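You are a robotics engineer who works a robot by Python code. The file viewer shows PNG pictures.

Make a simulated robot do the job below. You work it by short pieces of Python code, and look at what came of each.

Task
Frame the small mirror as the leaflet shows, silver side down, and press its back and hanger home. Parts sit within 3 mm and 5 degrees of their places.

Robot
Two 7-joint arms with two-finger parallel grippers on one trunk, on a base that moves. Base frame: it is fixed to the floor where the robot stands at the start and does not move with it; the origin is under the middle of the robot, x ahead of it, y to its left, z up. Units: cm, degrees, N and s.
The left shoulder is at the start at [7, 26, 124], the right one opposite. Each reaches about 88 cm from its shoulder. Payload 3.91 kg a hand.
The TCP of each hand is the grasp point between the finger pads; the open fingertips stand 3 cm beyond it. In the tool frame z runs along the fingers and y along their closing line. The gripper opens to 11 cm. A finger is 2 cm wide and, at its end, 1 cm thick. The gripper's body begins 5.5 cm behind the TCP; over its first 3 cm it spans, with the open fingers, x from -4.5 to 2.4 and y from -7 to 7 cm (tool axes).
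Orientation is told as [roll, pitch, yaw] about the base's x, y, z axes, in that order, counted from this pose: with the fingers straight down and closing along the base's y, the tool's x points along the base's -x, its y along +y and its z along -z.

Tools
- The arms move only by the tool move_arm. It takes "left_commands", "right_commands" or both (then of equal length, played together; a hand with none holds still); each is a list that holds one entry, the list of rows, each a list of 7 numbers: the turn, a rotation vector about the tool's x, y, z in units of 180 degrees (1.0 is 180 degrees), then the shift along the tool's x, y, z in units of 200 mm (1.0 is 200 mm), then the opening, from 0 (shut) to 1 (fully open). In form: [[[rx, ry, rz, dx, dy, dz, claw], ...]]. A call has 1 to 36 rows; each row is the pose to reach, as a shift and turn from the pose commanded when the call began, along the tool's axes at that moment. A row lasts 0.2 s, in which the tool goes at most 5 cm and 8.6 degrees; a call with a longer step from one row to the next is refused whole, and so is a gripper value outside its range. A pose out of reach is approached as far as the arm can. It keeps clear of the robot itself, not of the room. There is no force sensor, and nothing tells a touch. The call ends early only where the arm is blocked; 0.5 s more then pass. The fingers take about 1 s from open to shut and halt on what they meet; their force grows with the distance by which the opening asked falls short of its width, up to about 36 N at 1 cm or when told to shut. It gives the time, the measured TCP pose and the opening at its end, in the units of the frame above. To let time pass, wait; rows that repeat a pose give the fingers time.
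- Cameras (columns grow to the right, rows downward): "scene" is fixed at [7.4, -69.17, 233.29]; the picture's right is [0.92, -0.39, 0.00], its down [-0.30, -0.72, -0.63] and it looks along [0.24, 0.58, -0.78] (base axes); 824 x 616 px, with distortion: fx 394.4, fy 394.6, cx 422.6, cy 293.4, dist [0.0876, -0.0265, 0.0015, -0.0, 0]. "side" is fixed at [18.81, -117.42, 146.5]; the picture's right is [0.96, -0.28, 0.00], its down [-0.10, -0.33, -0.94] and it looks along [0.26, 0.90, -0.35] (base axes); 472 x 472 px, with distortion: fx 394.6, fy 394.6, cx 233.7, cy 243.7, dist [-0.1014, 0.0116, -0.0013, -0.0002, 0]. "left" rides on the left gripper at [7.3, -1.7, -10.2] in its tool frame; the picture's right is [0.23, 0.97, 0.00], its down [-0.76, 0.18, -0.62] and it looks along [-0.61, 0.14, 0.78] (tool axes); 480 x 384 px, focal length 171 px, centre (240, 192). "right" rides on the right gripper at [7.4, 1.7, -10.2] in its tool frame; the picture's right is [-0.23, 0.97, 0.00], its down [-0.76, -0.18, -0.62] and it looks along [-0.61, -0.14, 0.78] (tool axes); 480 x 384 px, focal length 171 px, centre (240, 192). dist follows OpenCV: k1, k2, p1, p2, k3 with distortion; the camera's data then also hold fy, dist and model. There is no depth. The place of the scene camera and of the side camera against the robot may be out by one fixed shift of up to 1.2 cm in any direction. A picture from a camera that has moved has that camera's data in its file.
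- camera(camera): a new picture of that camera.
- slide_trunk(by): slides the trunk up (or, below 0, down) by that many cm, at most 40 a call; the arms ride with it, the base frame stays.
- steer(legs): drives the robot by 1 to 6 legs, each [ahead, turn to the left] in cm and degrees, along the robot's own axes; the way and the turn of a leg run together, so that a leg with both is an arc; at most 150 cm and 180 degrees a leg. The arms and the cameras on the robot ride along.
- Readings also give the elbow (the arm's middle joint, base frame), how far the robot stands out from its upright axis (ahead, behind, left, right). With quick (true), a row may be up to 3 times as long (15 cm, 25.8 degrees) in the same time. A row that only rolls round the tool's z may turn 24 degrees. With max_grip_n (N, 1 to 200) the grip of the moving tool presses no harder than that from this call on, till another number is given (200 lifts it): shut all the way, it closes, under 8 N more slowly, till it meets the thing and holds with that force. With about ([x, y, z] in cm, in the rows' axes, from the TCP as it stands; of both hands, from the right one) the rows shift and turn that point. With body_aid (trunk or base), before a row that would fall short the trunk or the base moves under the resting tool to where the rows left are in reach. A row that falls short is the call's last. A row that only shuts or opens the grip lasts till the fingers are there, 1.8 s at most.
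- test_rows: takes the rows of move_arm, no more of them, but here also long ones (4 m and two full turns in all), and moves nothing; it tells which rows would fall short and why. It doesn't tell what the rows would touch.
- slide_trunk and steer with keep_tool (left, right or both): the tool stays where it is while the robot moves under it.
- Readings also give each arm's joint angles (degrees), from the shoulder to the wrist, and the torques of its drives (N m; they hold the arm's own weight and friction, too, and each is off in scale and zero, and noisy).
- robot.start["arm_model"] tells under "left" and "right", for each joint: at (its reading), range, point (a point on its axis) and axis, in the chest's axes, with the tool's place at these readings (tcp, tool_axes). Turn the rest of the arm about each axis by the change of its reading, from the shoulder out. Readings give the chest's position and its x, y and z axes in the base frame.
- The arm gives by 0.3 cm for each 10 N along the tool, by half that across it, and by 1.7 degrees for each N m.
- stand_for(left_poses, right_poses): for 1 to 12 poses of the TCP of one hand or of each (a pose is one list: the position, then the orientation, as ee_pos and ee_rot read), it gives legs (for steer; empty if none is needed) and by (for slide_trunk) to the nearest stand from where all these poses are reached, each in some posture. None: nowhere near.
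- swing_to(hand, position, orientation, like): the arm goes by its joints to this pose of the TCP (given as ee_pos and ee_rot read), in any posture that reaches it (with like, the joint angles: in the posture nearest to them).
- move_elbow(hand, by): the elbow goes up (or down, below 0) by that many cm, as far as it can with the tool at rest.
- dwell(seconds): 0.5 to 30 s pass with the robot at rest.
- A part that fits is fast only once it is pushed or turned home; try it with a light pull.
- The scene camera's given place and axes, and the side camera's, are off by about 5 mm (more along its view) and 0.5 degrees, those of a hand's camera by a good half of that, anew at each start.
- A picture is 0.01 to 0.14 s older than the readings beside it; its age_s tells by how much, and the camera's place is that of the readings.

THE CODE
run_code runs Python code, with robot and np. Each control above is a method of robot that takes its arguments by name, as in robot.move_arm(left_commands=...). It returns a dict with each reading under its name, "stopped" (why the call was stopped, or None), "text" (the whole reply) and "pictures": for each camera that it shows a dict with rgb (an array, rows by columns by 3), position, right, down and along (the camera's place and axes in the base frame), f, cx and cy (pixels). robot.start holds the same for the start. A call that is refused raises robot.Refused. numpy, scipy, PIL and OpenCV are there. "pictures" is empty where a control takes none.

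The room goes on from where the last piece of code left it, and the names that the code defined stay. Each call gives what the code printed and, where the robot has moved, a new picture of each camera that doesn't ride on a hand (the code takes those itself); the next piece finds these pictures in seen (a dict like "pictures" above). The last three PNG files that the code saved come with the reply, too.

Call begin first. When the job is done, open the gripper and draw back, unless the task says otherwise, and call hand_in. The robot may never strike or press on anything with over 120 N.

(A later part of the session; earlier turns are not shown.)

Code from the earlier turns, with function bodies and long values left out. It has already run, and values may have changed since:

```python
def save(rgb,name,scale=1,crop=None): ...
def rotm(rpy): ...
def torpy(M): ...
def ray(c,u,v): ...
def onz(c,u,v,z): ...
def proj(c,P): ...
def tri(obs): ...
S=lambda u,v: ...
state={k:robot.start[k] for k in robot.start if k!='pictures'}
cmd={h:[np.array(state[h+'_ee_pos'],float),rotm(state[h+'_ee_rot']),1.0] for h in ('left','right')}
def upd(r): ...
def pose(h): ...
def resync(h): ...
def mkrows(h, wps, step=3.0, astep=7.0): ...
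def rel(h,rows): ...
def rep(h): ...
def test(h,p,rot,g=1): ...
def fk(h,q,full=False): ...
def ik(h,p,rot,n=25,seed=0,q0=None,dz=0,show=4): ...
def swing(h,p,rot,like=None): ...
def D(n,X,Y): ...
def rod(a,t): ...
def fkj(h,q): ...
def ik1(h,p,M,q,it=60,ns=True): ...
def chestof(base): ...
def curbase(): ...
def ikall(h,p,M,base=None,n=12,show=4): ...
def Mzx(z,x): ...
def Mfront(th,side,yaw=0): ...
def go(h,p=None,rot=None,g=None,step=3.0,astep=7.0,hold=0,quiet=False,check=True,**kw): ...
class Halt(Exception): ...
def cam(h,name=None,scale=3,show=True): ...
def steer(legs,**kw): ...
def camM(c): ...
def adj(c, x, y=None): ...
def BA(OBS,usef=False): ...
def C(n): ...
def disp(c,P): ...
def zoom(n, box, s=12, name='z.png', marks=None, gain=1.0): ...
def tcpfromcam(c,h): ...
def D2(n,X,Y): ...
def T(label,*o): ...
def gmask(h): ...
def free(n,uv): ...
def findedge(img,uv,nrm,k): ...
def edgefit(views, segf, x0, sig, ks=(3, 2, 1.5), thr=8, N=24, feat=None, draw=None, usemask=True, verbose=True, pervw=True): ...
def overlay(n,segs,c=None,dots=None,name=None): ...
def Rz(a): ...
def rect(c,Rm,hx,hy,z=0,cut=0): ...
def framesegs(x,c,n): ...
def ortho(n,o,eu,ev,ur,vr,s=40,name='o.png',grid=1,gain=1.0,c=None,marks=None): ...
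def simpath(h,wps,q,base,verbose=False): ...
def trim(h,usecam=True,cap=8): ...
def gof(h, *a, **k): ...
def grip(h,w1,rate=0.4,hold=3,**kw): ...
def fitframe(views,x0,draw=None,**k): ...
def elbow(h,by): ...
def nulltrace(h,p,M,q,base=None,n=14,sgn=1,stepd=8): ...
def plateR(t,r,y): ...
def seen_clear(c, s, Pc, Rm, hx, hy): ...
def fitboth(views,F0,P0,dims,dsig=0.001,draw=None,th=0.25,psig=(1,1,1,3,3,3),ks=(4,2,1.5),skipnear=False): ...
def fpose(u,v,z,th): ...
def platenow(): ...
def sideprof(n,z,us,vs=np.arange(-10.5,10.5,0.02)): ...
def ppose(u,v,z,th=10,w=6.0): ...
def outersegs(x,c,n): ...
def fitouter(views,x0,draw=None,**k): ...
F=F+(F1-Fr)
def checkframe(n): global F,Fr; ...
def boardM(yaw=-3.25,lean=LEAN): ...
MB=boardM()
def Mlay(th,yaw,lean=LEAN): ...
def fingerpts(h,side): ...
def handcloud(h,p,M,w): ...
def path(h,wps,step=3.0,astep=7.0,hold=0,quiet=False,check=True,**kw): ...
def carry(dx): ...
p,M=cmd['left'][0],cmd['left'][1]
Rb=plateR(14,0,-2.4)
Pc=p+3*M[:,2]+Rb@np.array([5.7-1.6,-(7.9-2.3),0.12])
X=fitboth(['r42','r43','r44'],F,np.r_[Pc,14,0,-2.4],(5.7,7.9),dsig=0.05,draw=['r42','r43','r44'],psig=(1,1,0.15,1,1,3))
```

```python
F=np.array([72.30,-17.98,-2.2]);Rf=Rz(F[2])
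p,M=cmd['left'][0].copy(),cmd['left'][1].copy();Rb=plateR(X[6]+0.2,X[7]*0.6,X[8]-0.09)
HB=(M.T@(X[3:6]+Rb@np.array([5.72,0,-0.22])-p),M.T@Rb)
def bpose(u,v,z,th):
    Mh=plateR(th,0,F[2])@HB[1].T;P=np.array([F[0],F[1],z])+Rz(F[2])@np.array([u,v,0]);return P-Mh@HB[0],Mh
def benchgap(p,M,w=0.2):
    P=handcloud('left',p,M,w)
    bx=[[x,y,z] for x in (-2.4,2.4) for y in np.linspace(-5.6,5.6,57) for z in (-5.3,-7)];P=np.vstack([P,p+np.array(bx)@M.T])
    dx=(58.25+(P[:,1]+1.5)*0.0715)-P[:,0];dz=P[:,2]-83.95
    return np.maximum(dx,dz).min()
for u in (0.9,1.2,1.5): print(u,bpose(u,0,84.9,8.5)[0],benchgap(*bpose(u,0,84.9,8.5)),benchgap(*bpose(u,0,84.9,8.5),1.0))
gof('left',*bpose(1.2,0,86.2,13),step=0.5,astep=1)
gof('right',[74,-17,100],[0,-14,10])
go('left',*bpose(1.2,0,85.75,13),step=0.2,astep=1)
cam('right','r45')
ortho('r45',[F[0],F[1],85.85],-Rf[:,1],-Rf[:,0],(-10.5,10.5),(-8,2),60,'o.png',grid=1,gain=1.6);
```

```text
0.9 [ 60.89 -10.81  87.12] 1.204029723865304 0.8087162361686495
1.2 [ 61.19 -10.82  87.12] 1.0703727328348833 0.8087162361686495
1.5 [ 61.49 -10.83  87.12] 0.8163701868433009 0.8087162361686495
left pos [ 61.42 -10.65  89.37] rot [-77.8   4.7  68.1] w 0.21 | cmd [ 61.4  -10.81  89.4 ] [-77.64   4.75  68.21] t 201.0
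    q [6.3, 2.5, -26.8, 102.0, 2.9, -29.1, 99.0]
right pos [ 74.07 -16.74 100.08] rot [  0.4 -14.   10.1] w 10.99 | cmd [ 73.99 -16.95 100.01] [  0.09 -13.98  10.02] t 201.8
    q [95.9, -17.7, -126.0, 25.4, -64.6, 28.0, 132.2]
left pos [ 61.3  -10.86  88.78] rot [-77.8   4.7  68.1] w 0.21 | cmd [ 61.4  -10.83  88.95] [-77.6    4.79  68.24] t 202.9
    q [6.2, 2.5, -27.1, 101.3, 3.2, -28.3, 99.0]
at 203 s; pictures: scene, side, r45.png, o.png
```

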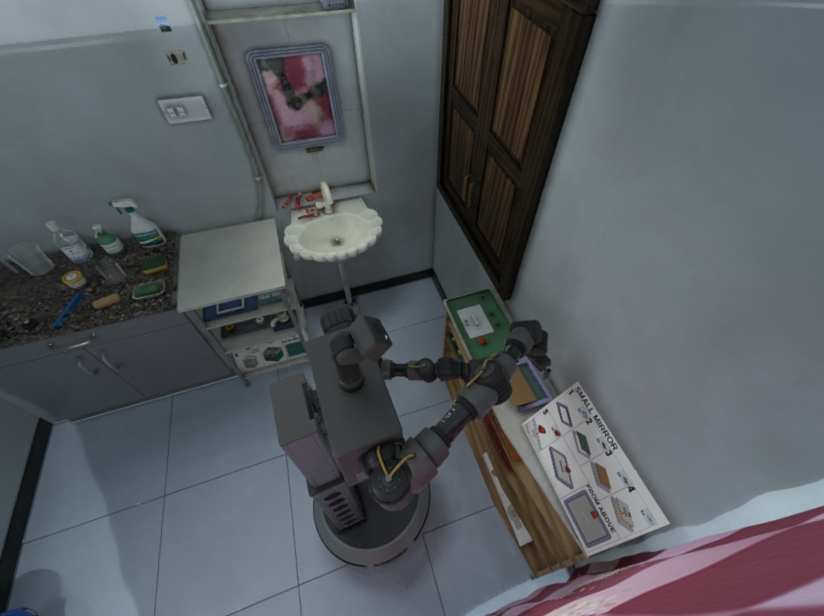

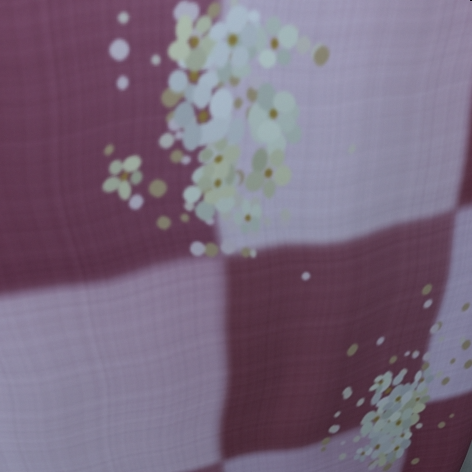

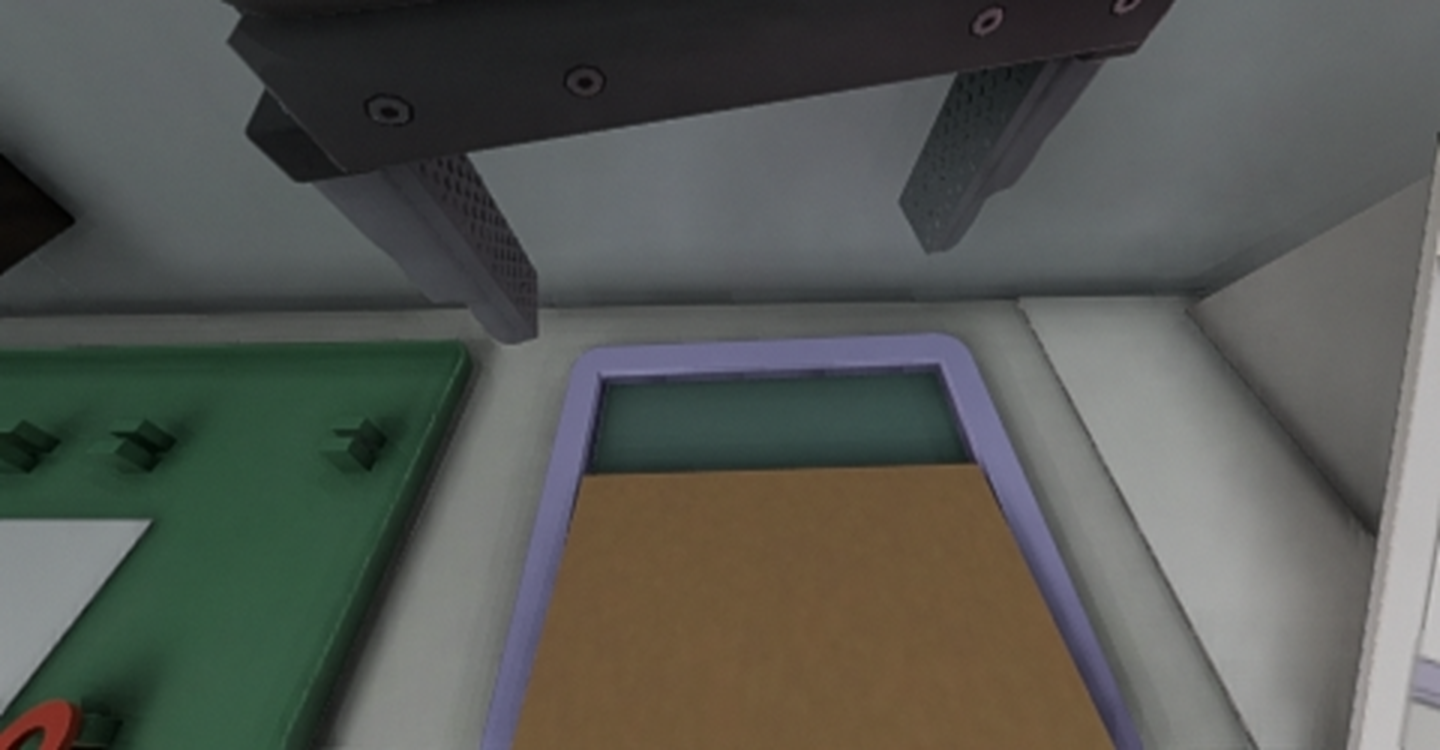

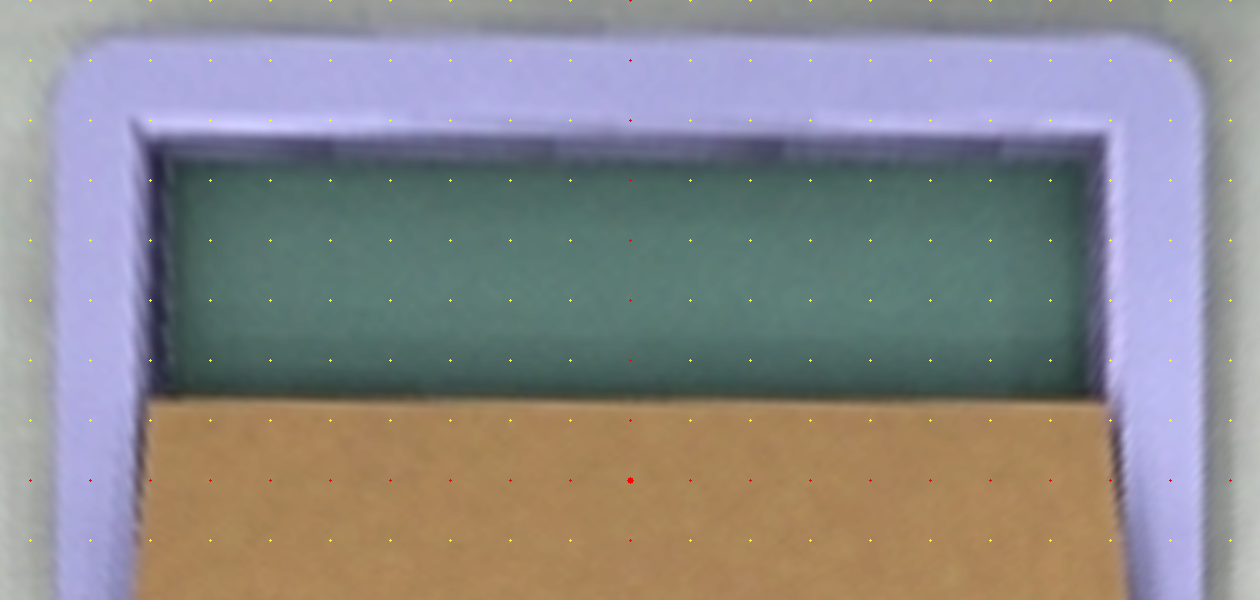

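```python
go('left',*bpose(1.2,0,85.05,11.5),step=0.15,astep=0.5)
go('left',*bpose(1.2,0,84.98,8.4),step=0.15,astep=0.4)
cam('right','r46',show=False);cam('left','l36')
ortho('r46',[F[0],F[1],85.85],-Rf[:,1],-Rf[:,0],(-10.5,10.5),(-8,8),50,'o.png',grid=1,gain=1.6)
gof('right',[70,-19,102],[0,-12,45]);cam('right','r47');
```

```text
left pos [ 61.21 -10.9   87.83] rot [-79.2   4.1  68. ] w 0.21 | cmd [ 61.32 -10.83  87.92] [-79.02   4.29  68.13] t 204.7
    q [5.5, 2.6, -27.3, 99.4, 3.7, -24.3, 98.2]
left pos [ 61.2  -10.81  87.18] rot [-82.    3.2  67.8] w 0.21 | cmd [ 61.19 -10.82  87.18] [-81.94   3.24  67.94] t 206.8
    q [4.8, 2.8, -27.5, 97.3, 4.2, -18.6, 97.2]
right pos [ 70.19 -19.1  101.92] rot [ -0.1 -12.2  44.9] w 10.99 | cmd [ 70.04 -19.01 101.98] [ -0.01 -12.06  44.95] t 208.5
    q [102.4, -2.4, -116.3, 55.3, -61.8, 21.9, 108.6]
at 209 s; pictures: scene, side, l36.png, o.png, r47.png
```

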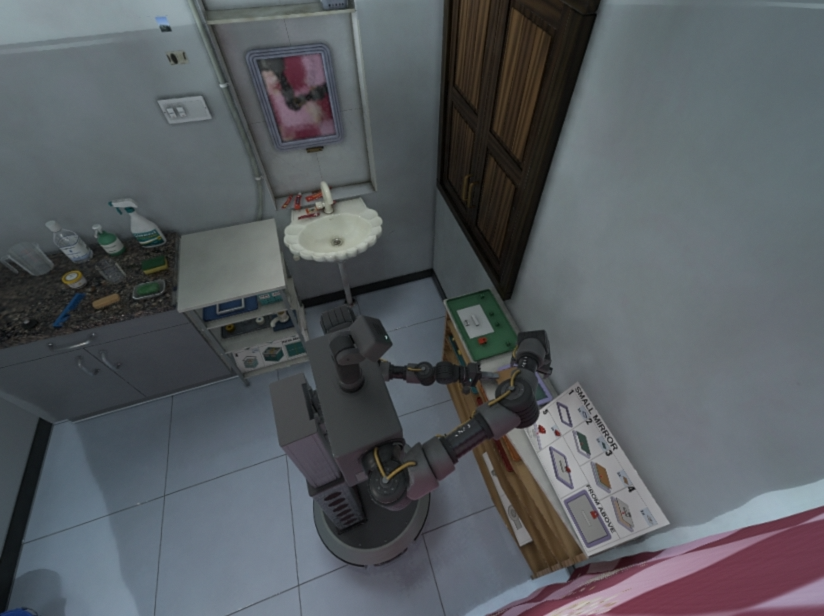

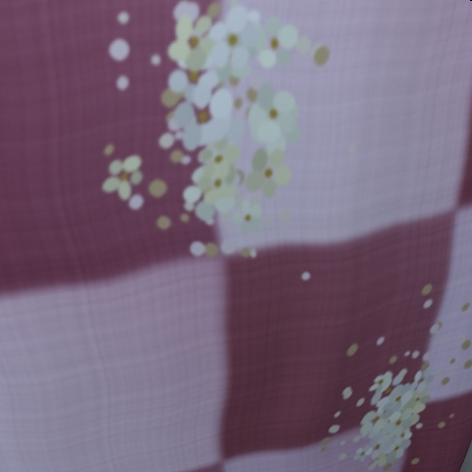

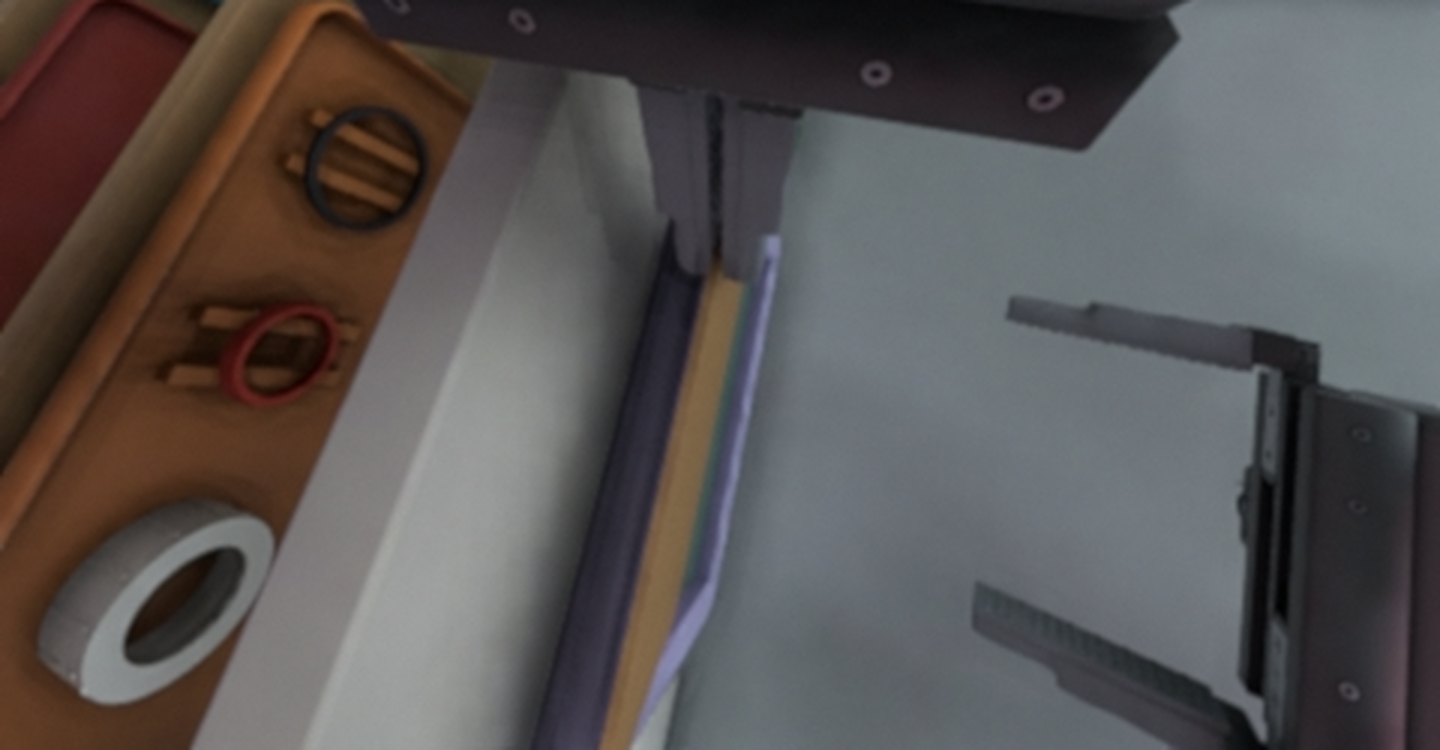

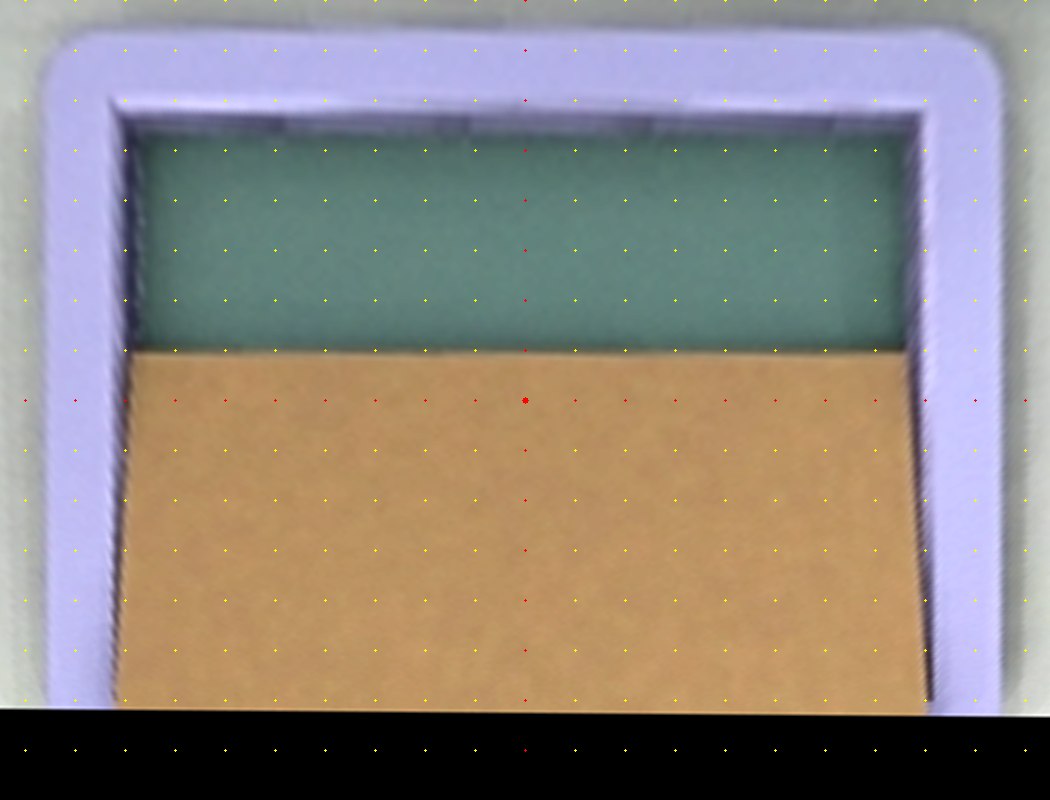

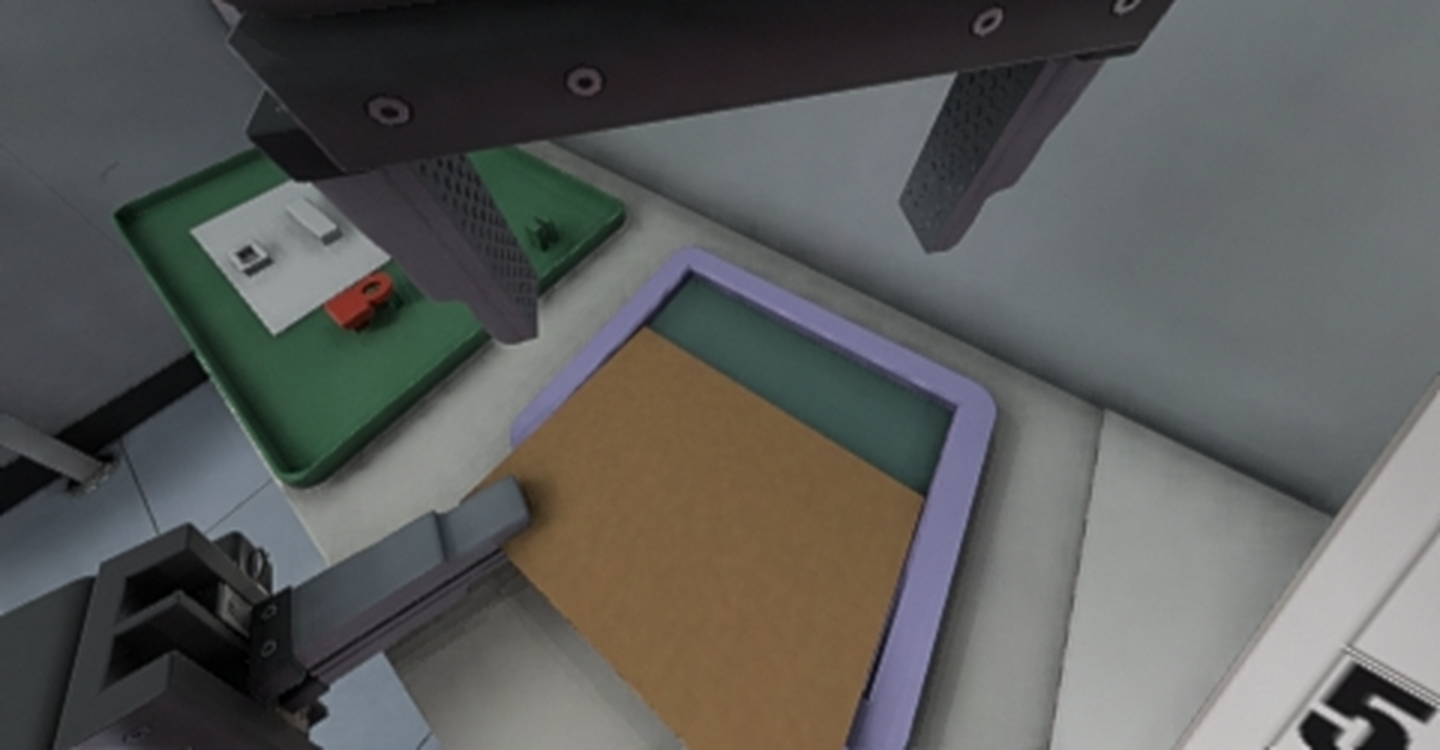

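```python
grip('left',1.4,rate=0.36);cam('right','r48',show=False)
p,M=cmd['left'][0].copy(),cmd['left'][1].copy()
gof('left',p-3.5*M[:,2],M,step=0.5);cam('right','r49')
def ppose(u,v,z,th=10,w=6.0):
    M=Mfront(th,-1,F[2]);P=np.array([F[0],F[1],z])+Rz(F[2])@np.array([u,v,0]);return P-M@np.array([0,(w/2+1.0),3.0]),M
gof('left',*ppose(-12,3,86.9),step=1,astep=4)
grip('left',6.0,rate=1.0,hold=1)
gof('left',*ppose(-11.6,0,86.5),step=0.8)
gof('left',*ppose(-10.8,0,86.2),step=0.4)
cam('right','r50');Fr=fitouter(['r50'],F,pervw=False,verbose=False,ks=(4,2,1.5));print(Fr)
```

```text
left pos [ 61.25 -10.82  87.15] rot [-82.    3.3  67.8] w 1.39 | cmd [ 61.19 -10.82  87.18] [-81.94   3.24  67.94] t 210.1
left pos [57.93 -9.41 87.61] rot [-82.    3.3  67.8] w 1.39 | cmd [57.99 -9.49 87.66] [-81.95   3.25  67.91] t 212.0
    q [0.1, 4.8, -27.3, 103.9, 4.4, -20.1, 96.7]
left pos [ 58.15 -14.56  91.36] rot [-79.9  -0.2  87.7] w 1.39 | cmd [ 58.16 -14.47  91.36] [-79.98  -0.05  87.77] t 214.4
    q [7.5, -6.6, -48.9, 99.5, 51.5, -23.9, 75.3]
left pos [ 58.18 -14.36  91.23] rot [-80.2  -0.1  87.6] w 6.0 | cmd [ 58.16 -14.47  91.36] [-79.98  -0.05  87.77] t 216.4
left pos [ 58.54 -17.39  90.9 ] rot [-80.3  -0.2  87.8] w 6.0 | cmd [ 58.47 -17.44  90.96] [-80.06  -0.05  87.78] t 218.1
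    q [13.1, -6.9, -57.5, 93.1, 59.3, -24.6, 80.0]
left pos [ 59.13 -17.59  90.54] rot [-80.3  -0.2  87.7] w 6.0 | cmd [ 59.22 -17.51  90.64] [-80.05  -0.05  87.77] t 219.0
    q [14.7, -6.4, -58.4, 91.2, 59.4, -25.2, 82.3]
[ 72.34 -18.06  -2.2 ]
at 219 s; pictures: scene, side, r49.png, r50.png
```

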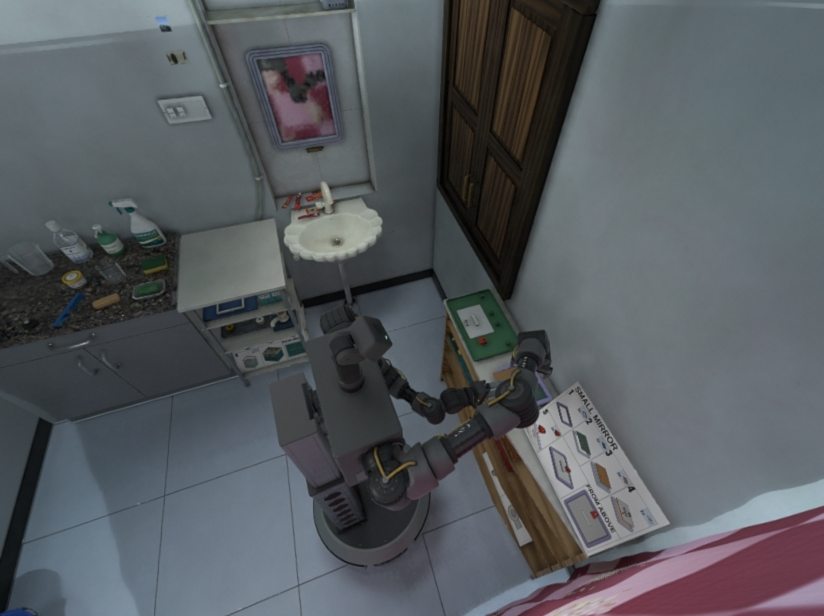

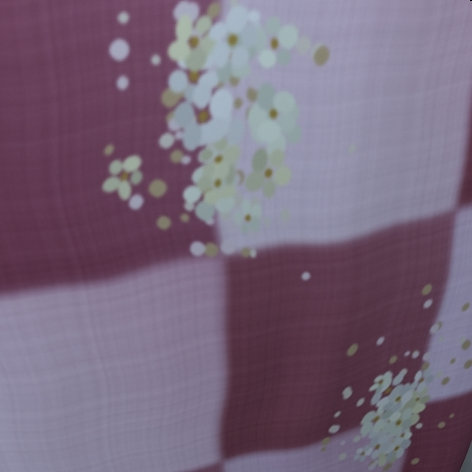

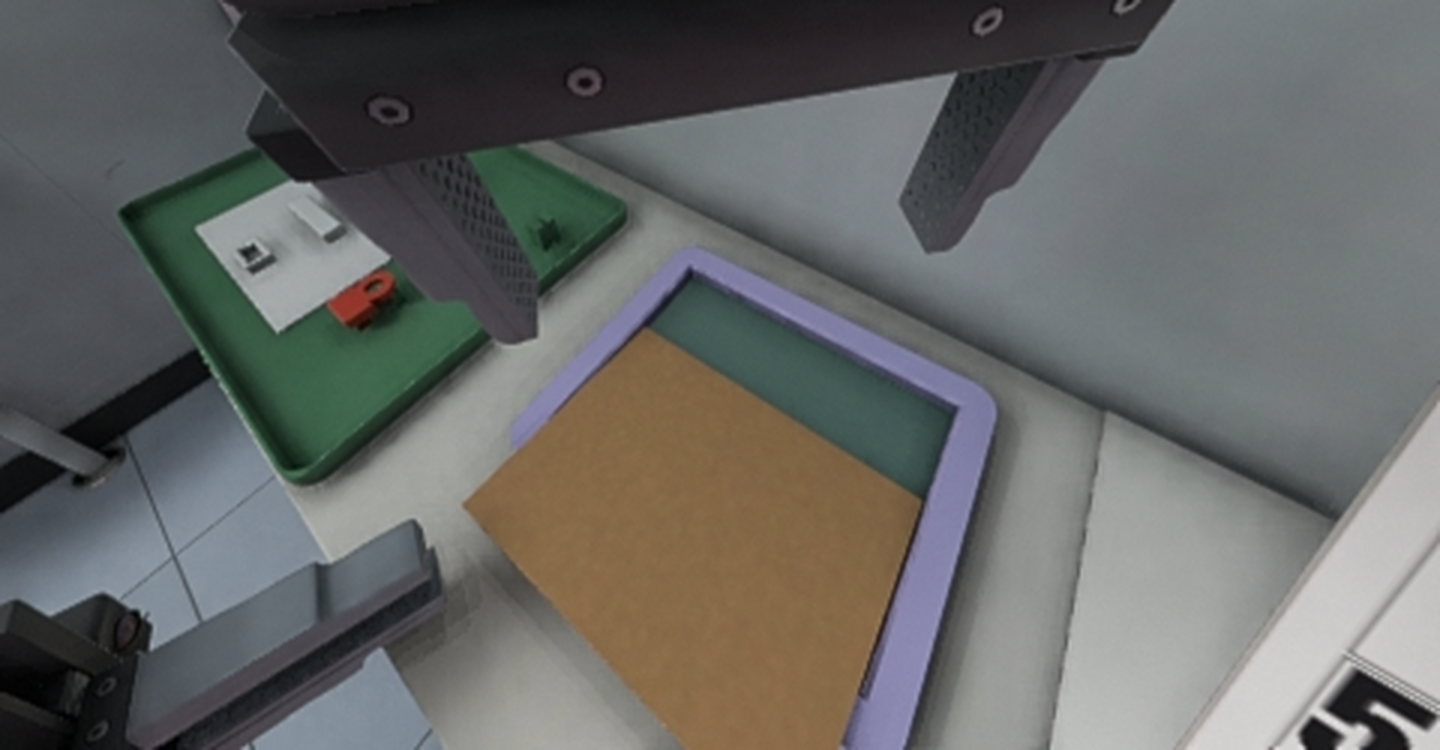

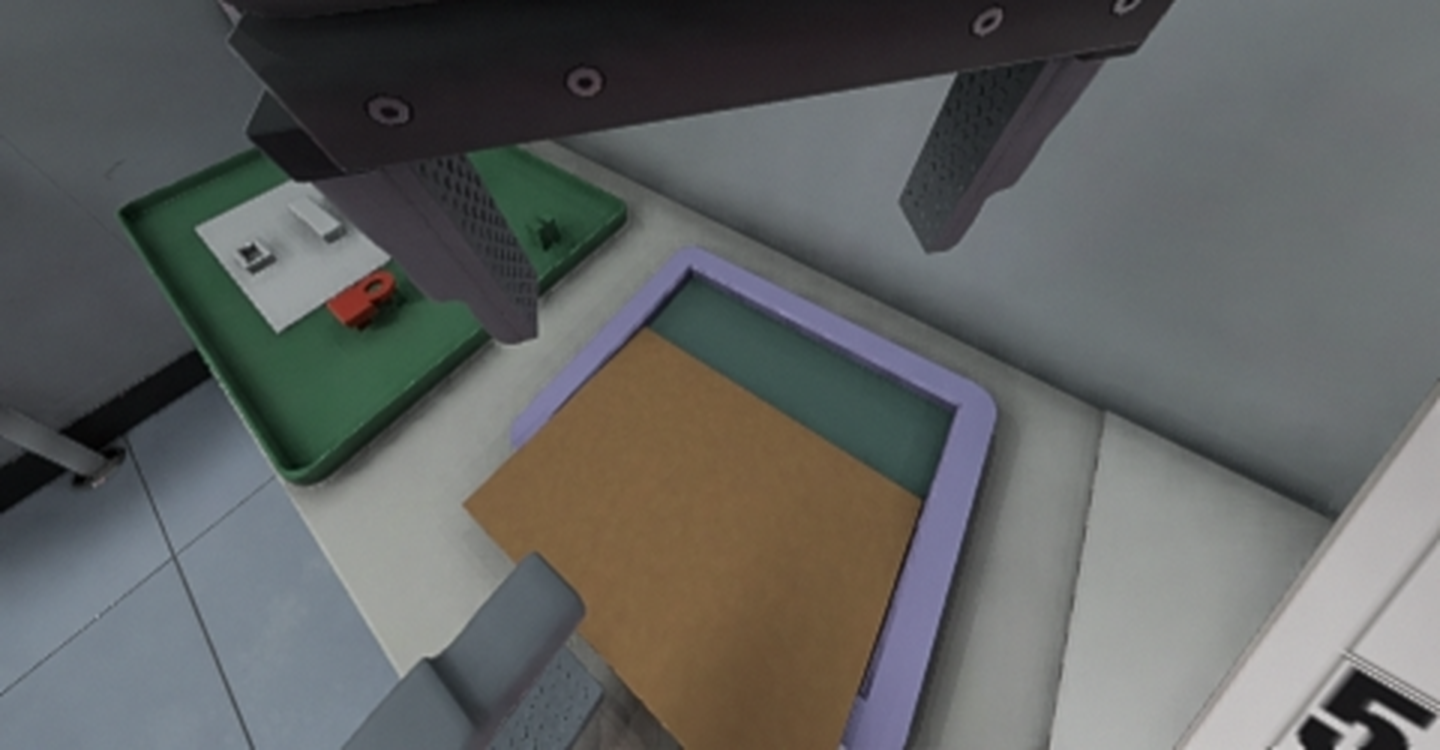

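```python
go('left',*ppose(-8.0,0,86.08),step=0.2)
cam('right','r51',show=False);checkframe('r51')
go('left',*ppose(-6.5,0,86.08),step=0.15)
cam('left','l37');cam('right','r52');checkframe('r52')
R1=Rz(Fr[2]);ortho('r52',[Fr[0],Fr[1],86.0],-R1[:,1],-R1[:,0],(-10.5,10.5),(-8,9),50,'o.png',grid=1,gain=1.6);
```

```text
left pos [ 62.05 -17.6   90.52] rot [-80.3  -0.2  87.7] w 6.0 | cmd [ 62.05 -17.59  90.54] [-80.   -0.   87.8] t 222.3
    q [18.8, -6.3, -58.2, 86.1, 57.4, -26.7, 87.3]
frame moved [ 0.01  0.01 -0.03]
left pos [ 63.53 -17.6   90.51] rot [-80.3  -0.2  87.7] w 6.0 | cmd [ 63.56 -17.63  90.54] [-80.    -0.    87.77] t 224.8
    q [20.3, -6.7, -56.9, 83.6, 55.3, -26.6, 89.1]
frame moved [-0.01 -0.01  0.01]
at 225 s; pictures: scene, side, l37.png, r52.png, o.png
```

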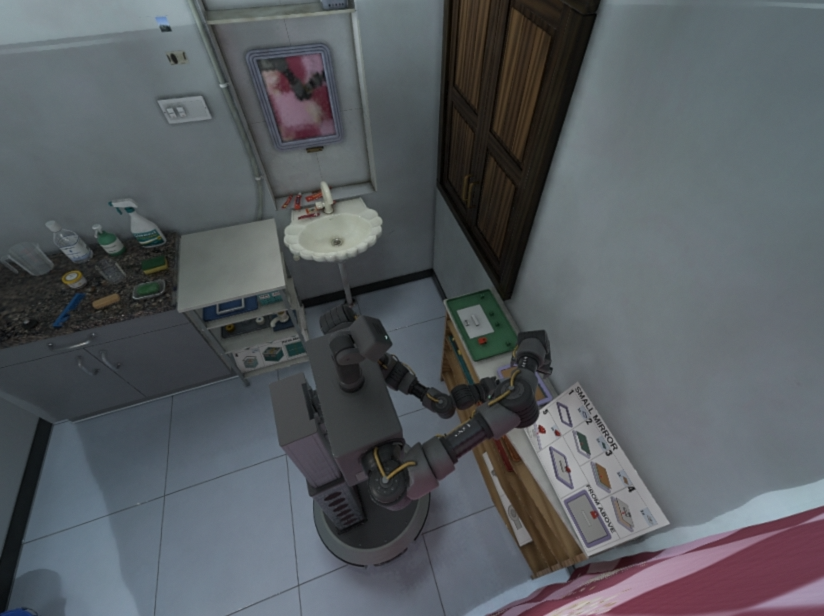

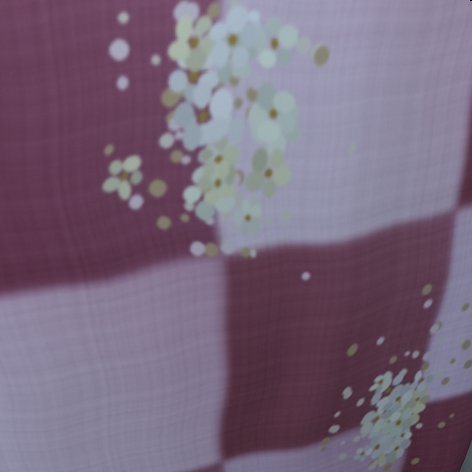

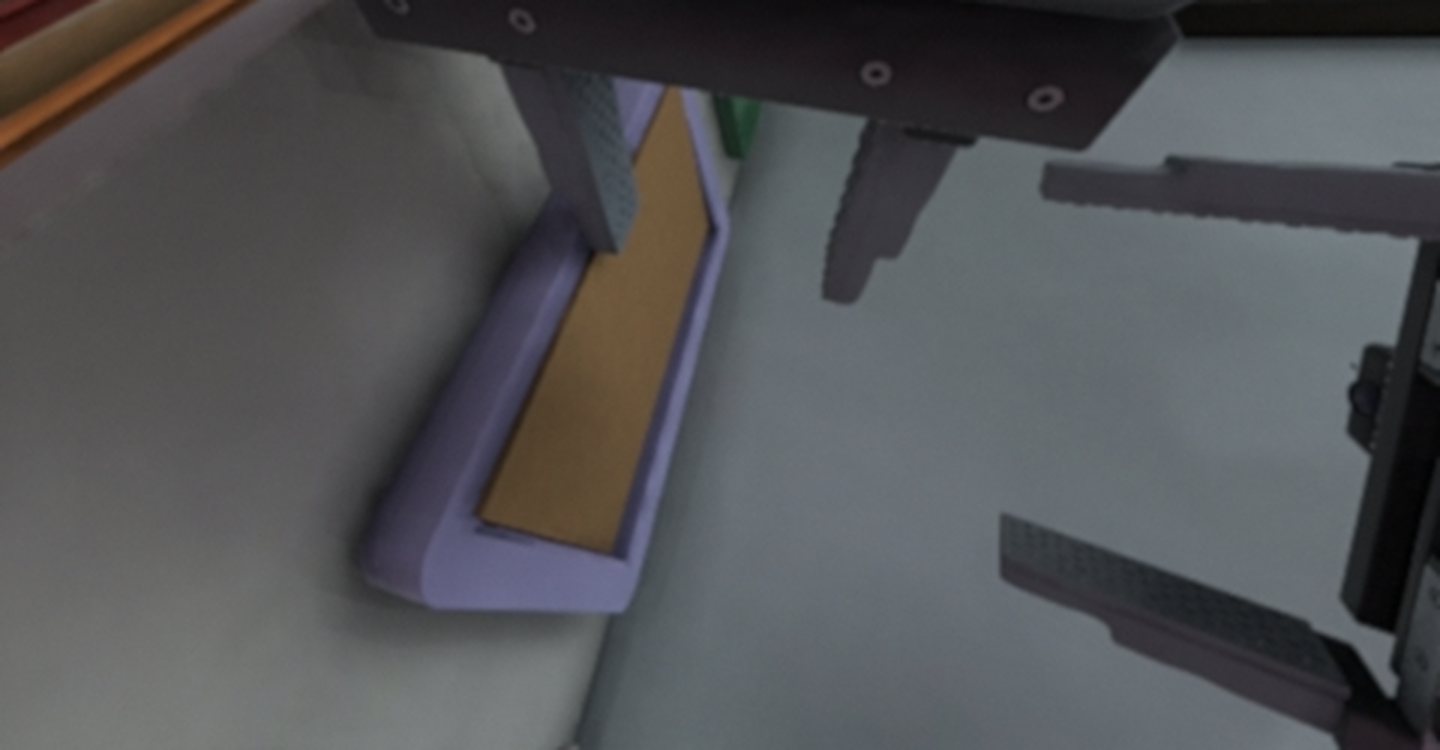

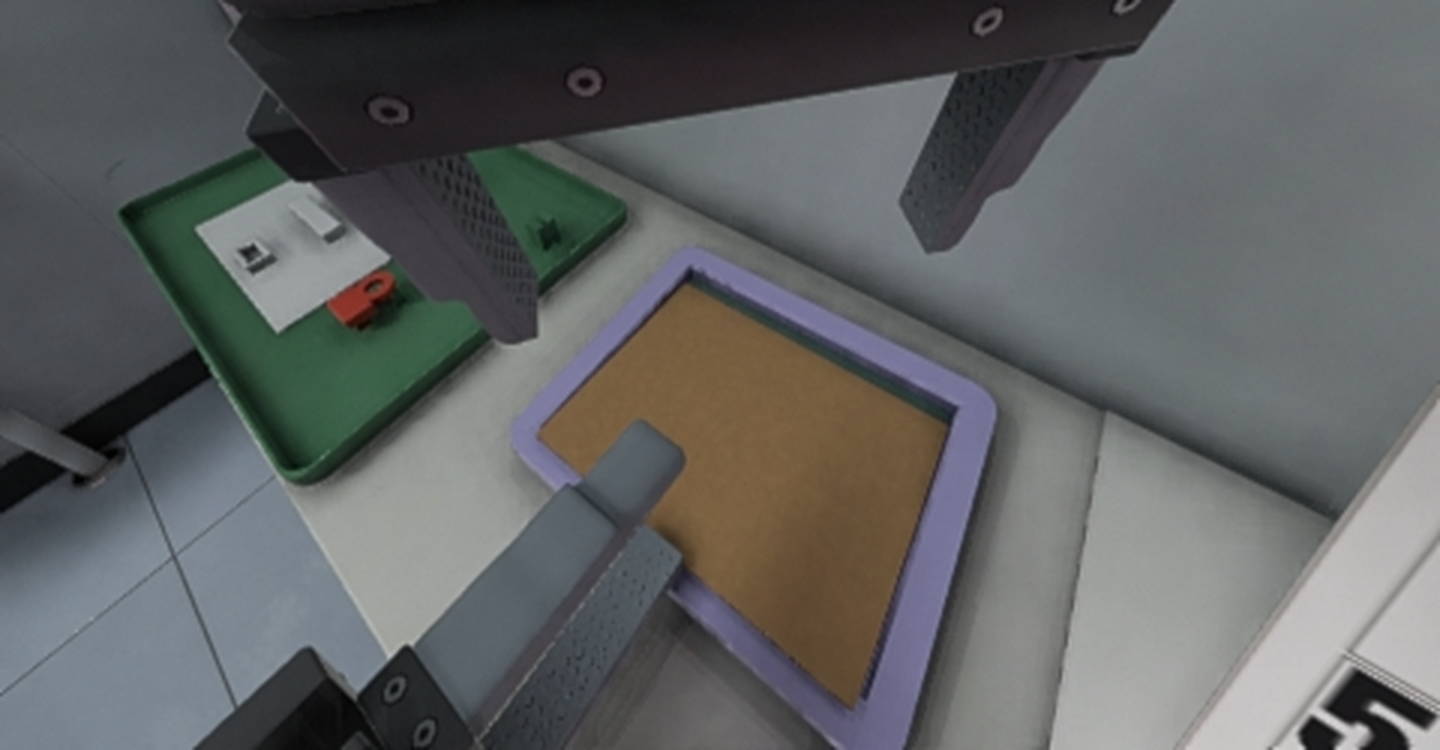

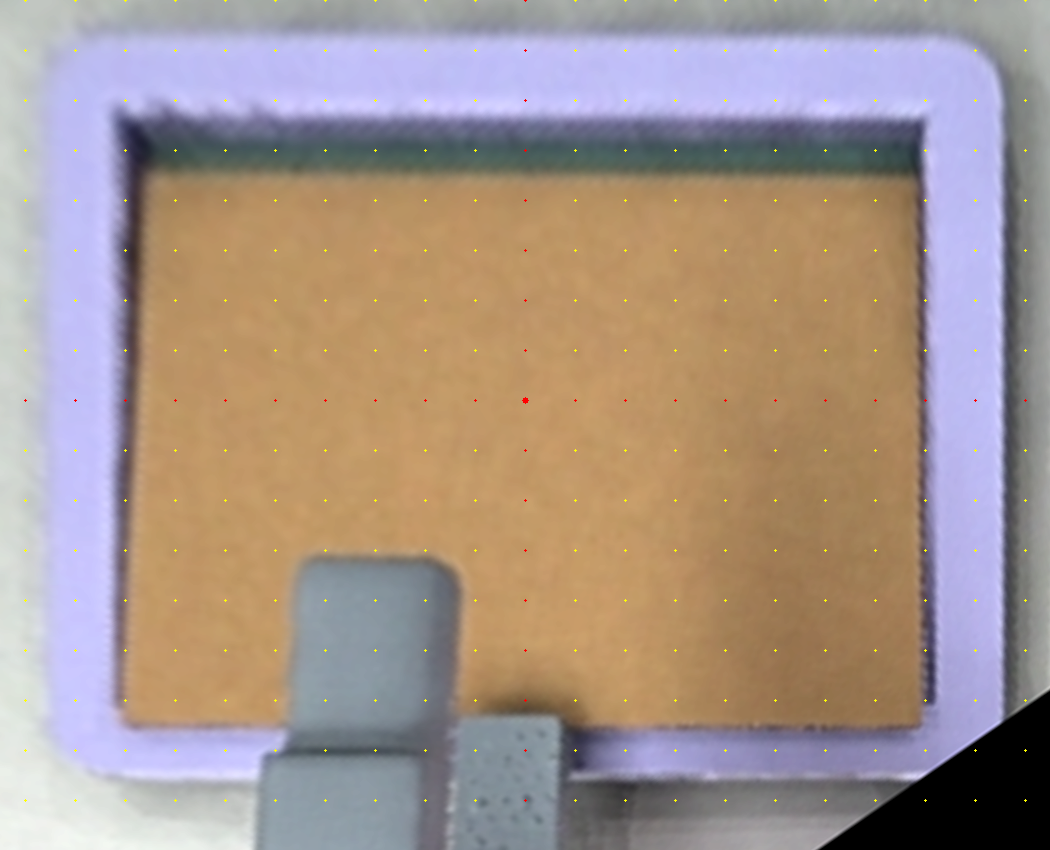

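```python
go('left',*ppose(-6.05,0,86.05),step=0.1)
go('left',*ppose(-5.65,0,86.02),step=0.08)
cam('left','l38');cam('right','r53');checkframe('r53')
R1=Rz(Fr[2]);ortho('r53',[Fr[0],Fr[1],86.0],-R1[:,1],-R1[:,0],(-10.5,10.5),(-8,9),50,'o.png',grid=1,gain=1.6);
```

```text
left pos [ 64.01 -17.66  90.45] rot [-80.3  -0.2  87.7] w 6.0 | cmd [ 64.   -17.65  90.51] [-80.    -0.    87.78] t 226.2
    q [20.7, -6.9, -56.5, 82.7, 54.7, -26.5, 89.7]
left pos [ 64.37 -17.66  90.49] rot [-80.1   0.   87.7] w 6.0 | cmd [ 64.39 -17.67  90.48] [-80.    -0.    87.78] t 227.6
    q [21.0, -7.1, -56.1, 81.9, 54.2, -26.4, 90.2]
frame moved [ 0.01  0.01 -0.02]
at 228 s; pictures: scene, side, l38.png, r53.png, o.png
```

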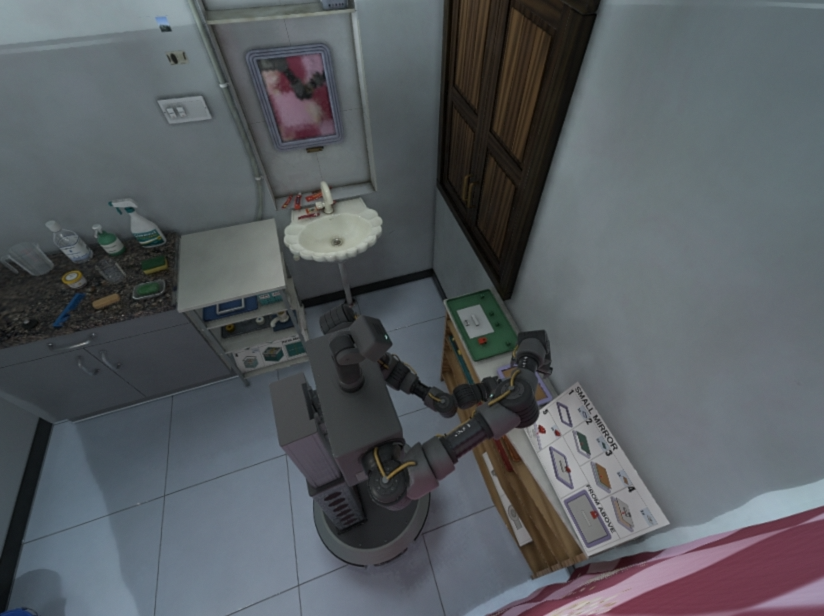

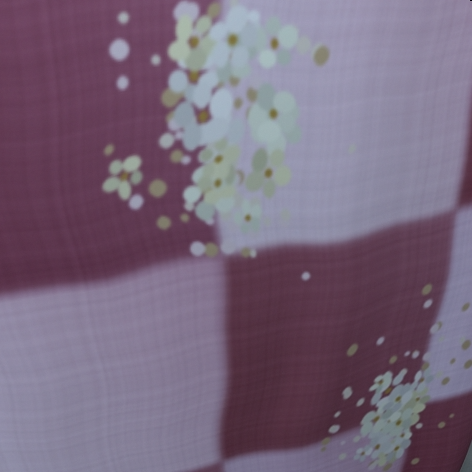

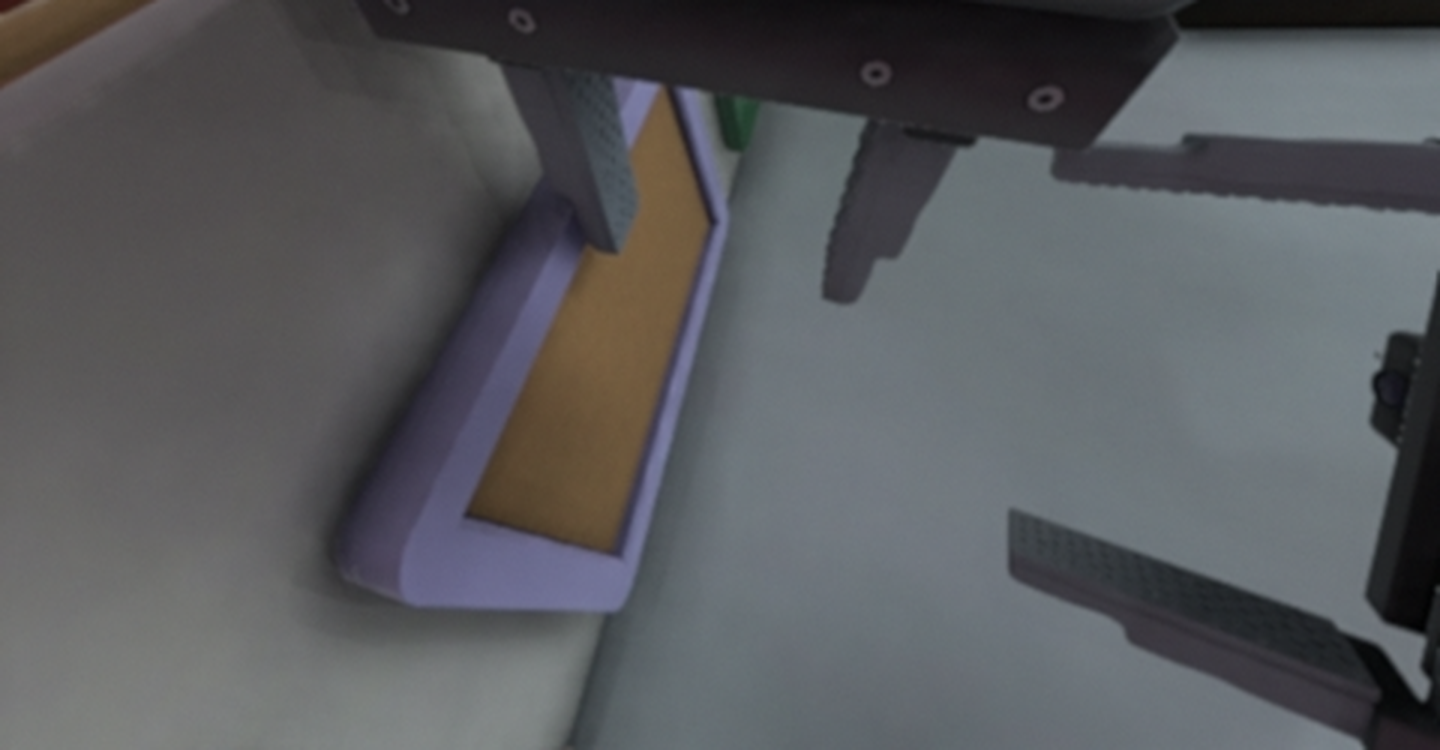

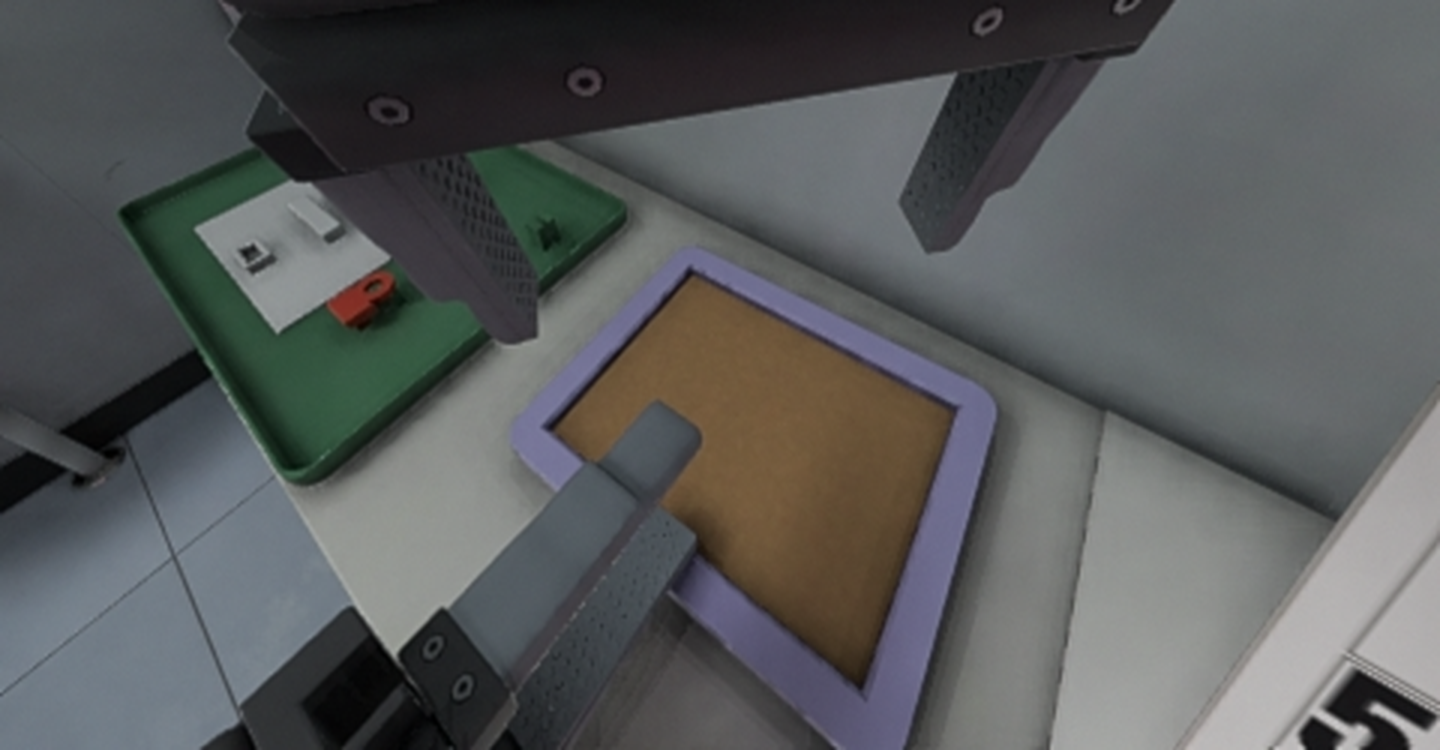

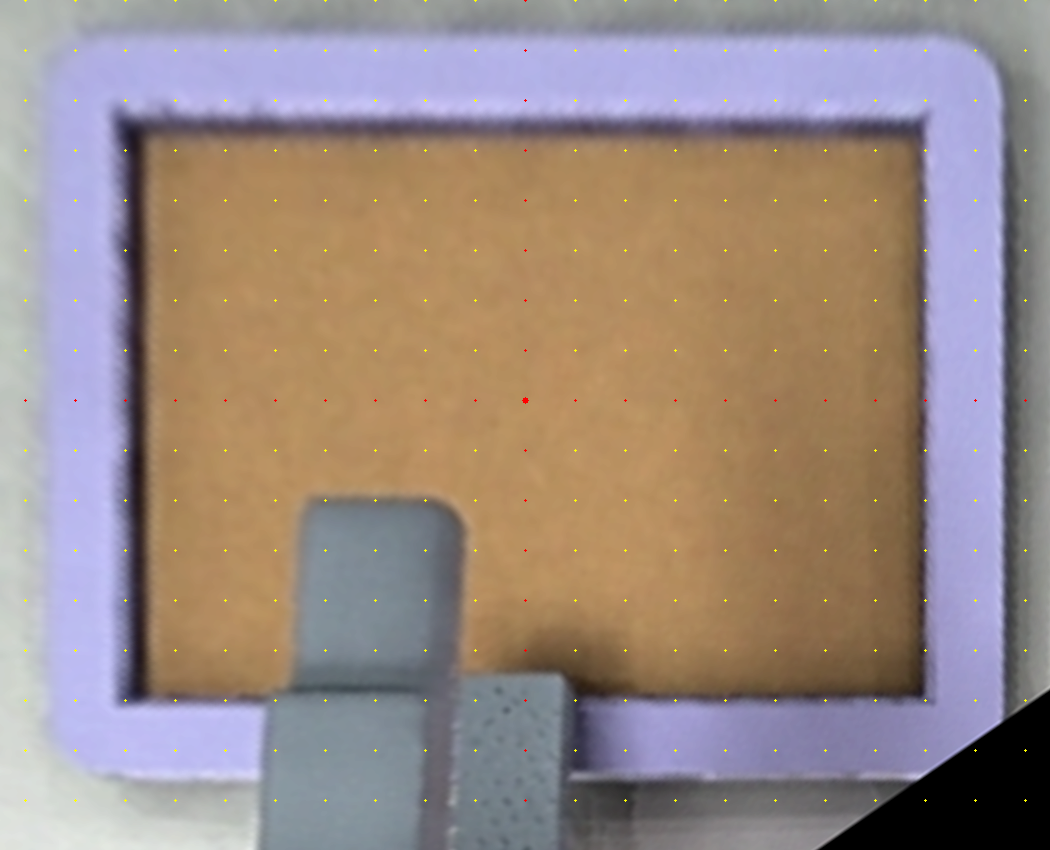

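```python
go('left',*ppose(-6.2,0,86.8),step=0.4)
gof('left',*ppose(-12,2,88),step=1.5)
gof('right',[72,-13,101],[0,-15,40]);cam('right','r54')
gof('right',[55,-33,111],[0,-10,55])
gof('left',[62,-10,96],Mlay(22,-2.4),g=3.4/11)
gof('left',[62,-3,100],[-60,0,25]);print(state['left_elbow'])
elbow('left',10)
gof('left',[62,4,104],[-55,0,-10]);print(state['left_elbow'])
```

```text
left pos [ 64.01 -17.6   91.22] rot [-80.1   0.   87.7] w 6.0 | cmd [ 63.85 -17.64  91.26] [-80.    -0.    87.76] t 228.5
    q [20.7, -7.0, -56.3, 84.3, 55.2, -27.4, 88.1]
left pos [ 58.15 -15.43  92.5 ] rot [-80.1  -0.1  87.6] w 6.0 | cmd [ 58.13 -15.42  92.46] [-80.03  -0.03  87.71] t 229.9
    q [14.8, -3.1, -60.3, 98.5, 62.9, -28.9, 78.8]
right pos [ 72.02 -12.94 101.11] rot [  0.4 -15.   39.9] w 10.99 | cmd [ 72.   -12.99 101.02] [  0.08 -15.    39.97] t 231.0
    q [98.6, -14.0, -119.4, 36.9, -60.6, 26.1, 110.0]
right pos [ 55.06 -33.17 110.86] rot [ -0.2 -10.   55.2] w 10.99 | cmd [ 55.   -33.02 110.98] [ -0.03 -10.02  55.05] t 233.5
    q [116.7, 29.2, -106.1, 109.1, -70.4, 16.6, 116.3]
left pos [62.01 -9.86 95.92] rot [-69.1   7.1  69.4] w 3.4 | cmd [62.01 -9.98 95.97] [-69.19   7.3   69.06] t 234.8
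    q [23.9, 18.1, -46.2, 112.4, 7.5, -53.8, 125.3]
left pos [ 62.18  -2.95 100.09] rot [-60.2   0.3  24.9] w 3.4 | cmd [ 62.04  -3.   100.  ] [-60.04   0.07  24.97] t 236.7
    q [47.9, 37.8, -41.3, 100.7, -56.3, -5.6, 151.3]
[34.83, 31.29, 105.3]
None [36.56, 35.43, 115.06] [68.9, 46.7, -80.5, 103.1, -28.7, 1.2, 161.9]
left pos [ 62.14  -2.95 100.08] rot [-60.2   0.3  24.9] w 3.4 | cmd [ 62.04  -3.   100.  ] [-60.04   0.07  24.97] t 238.2
left pos [ 61.84   3.91 103.92] rot [-54.9   0.2 -10.1] w 3.4 | cmd [ 61.97   3.97 103.97] [-54.99   0.02 -10.02] t 239.8
    q [89.1, 41.2, -95.5, 76.7, -51.8, 48.3, 130.5]
[40.62, 32.41, 123.52]
at 240 s; pictures: scene, side, r54.png
```

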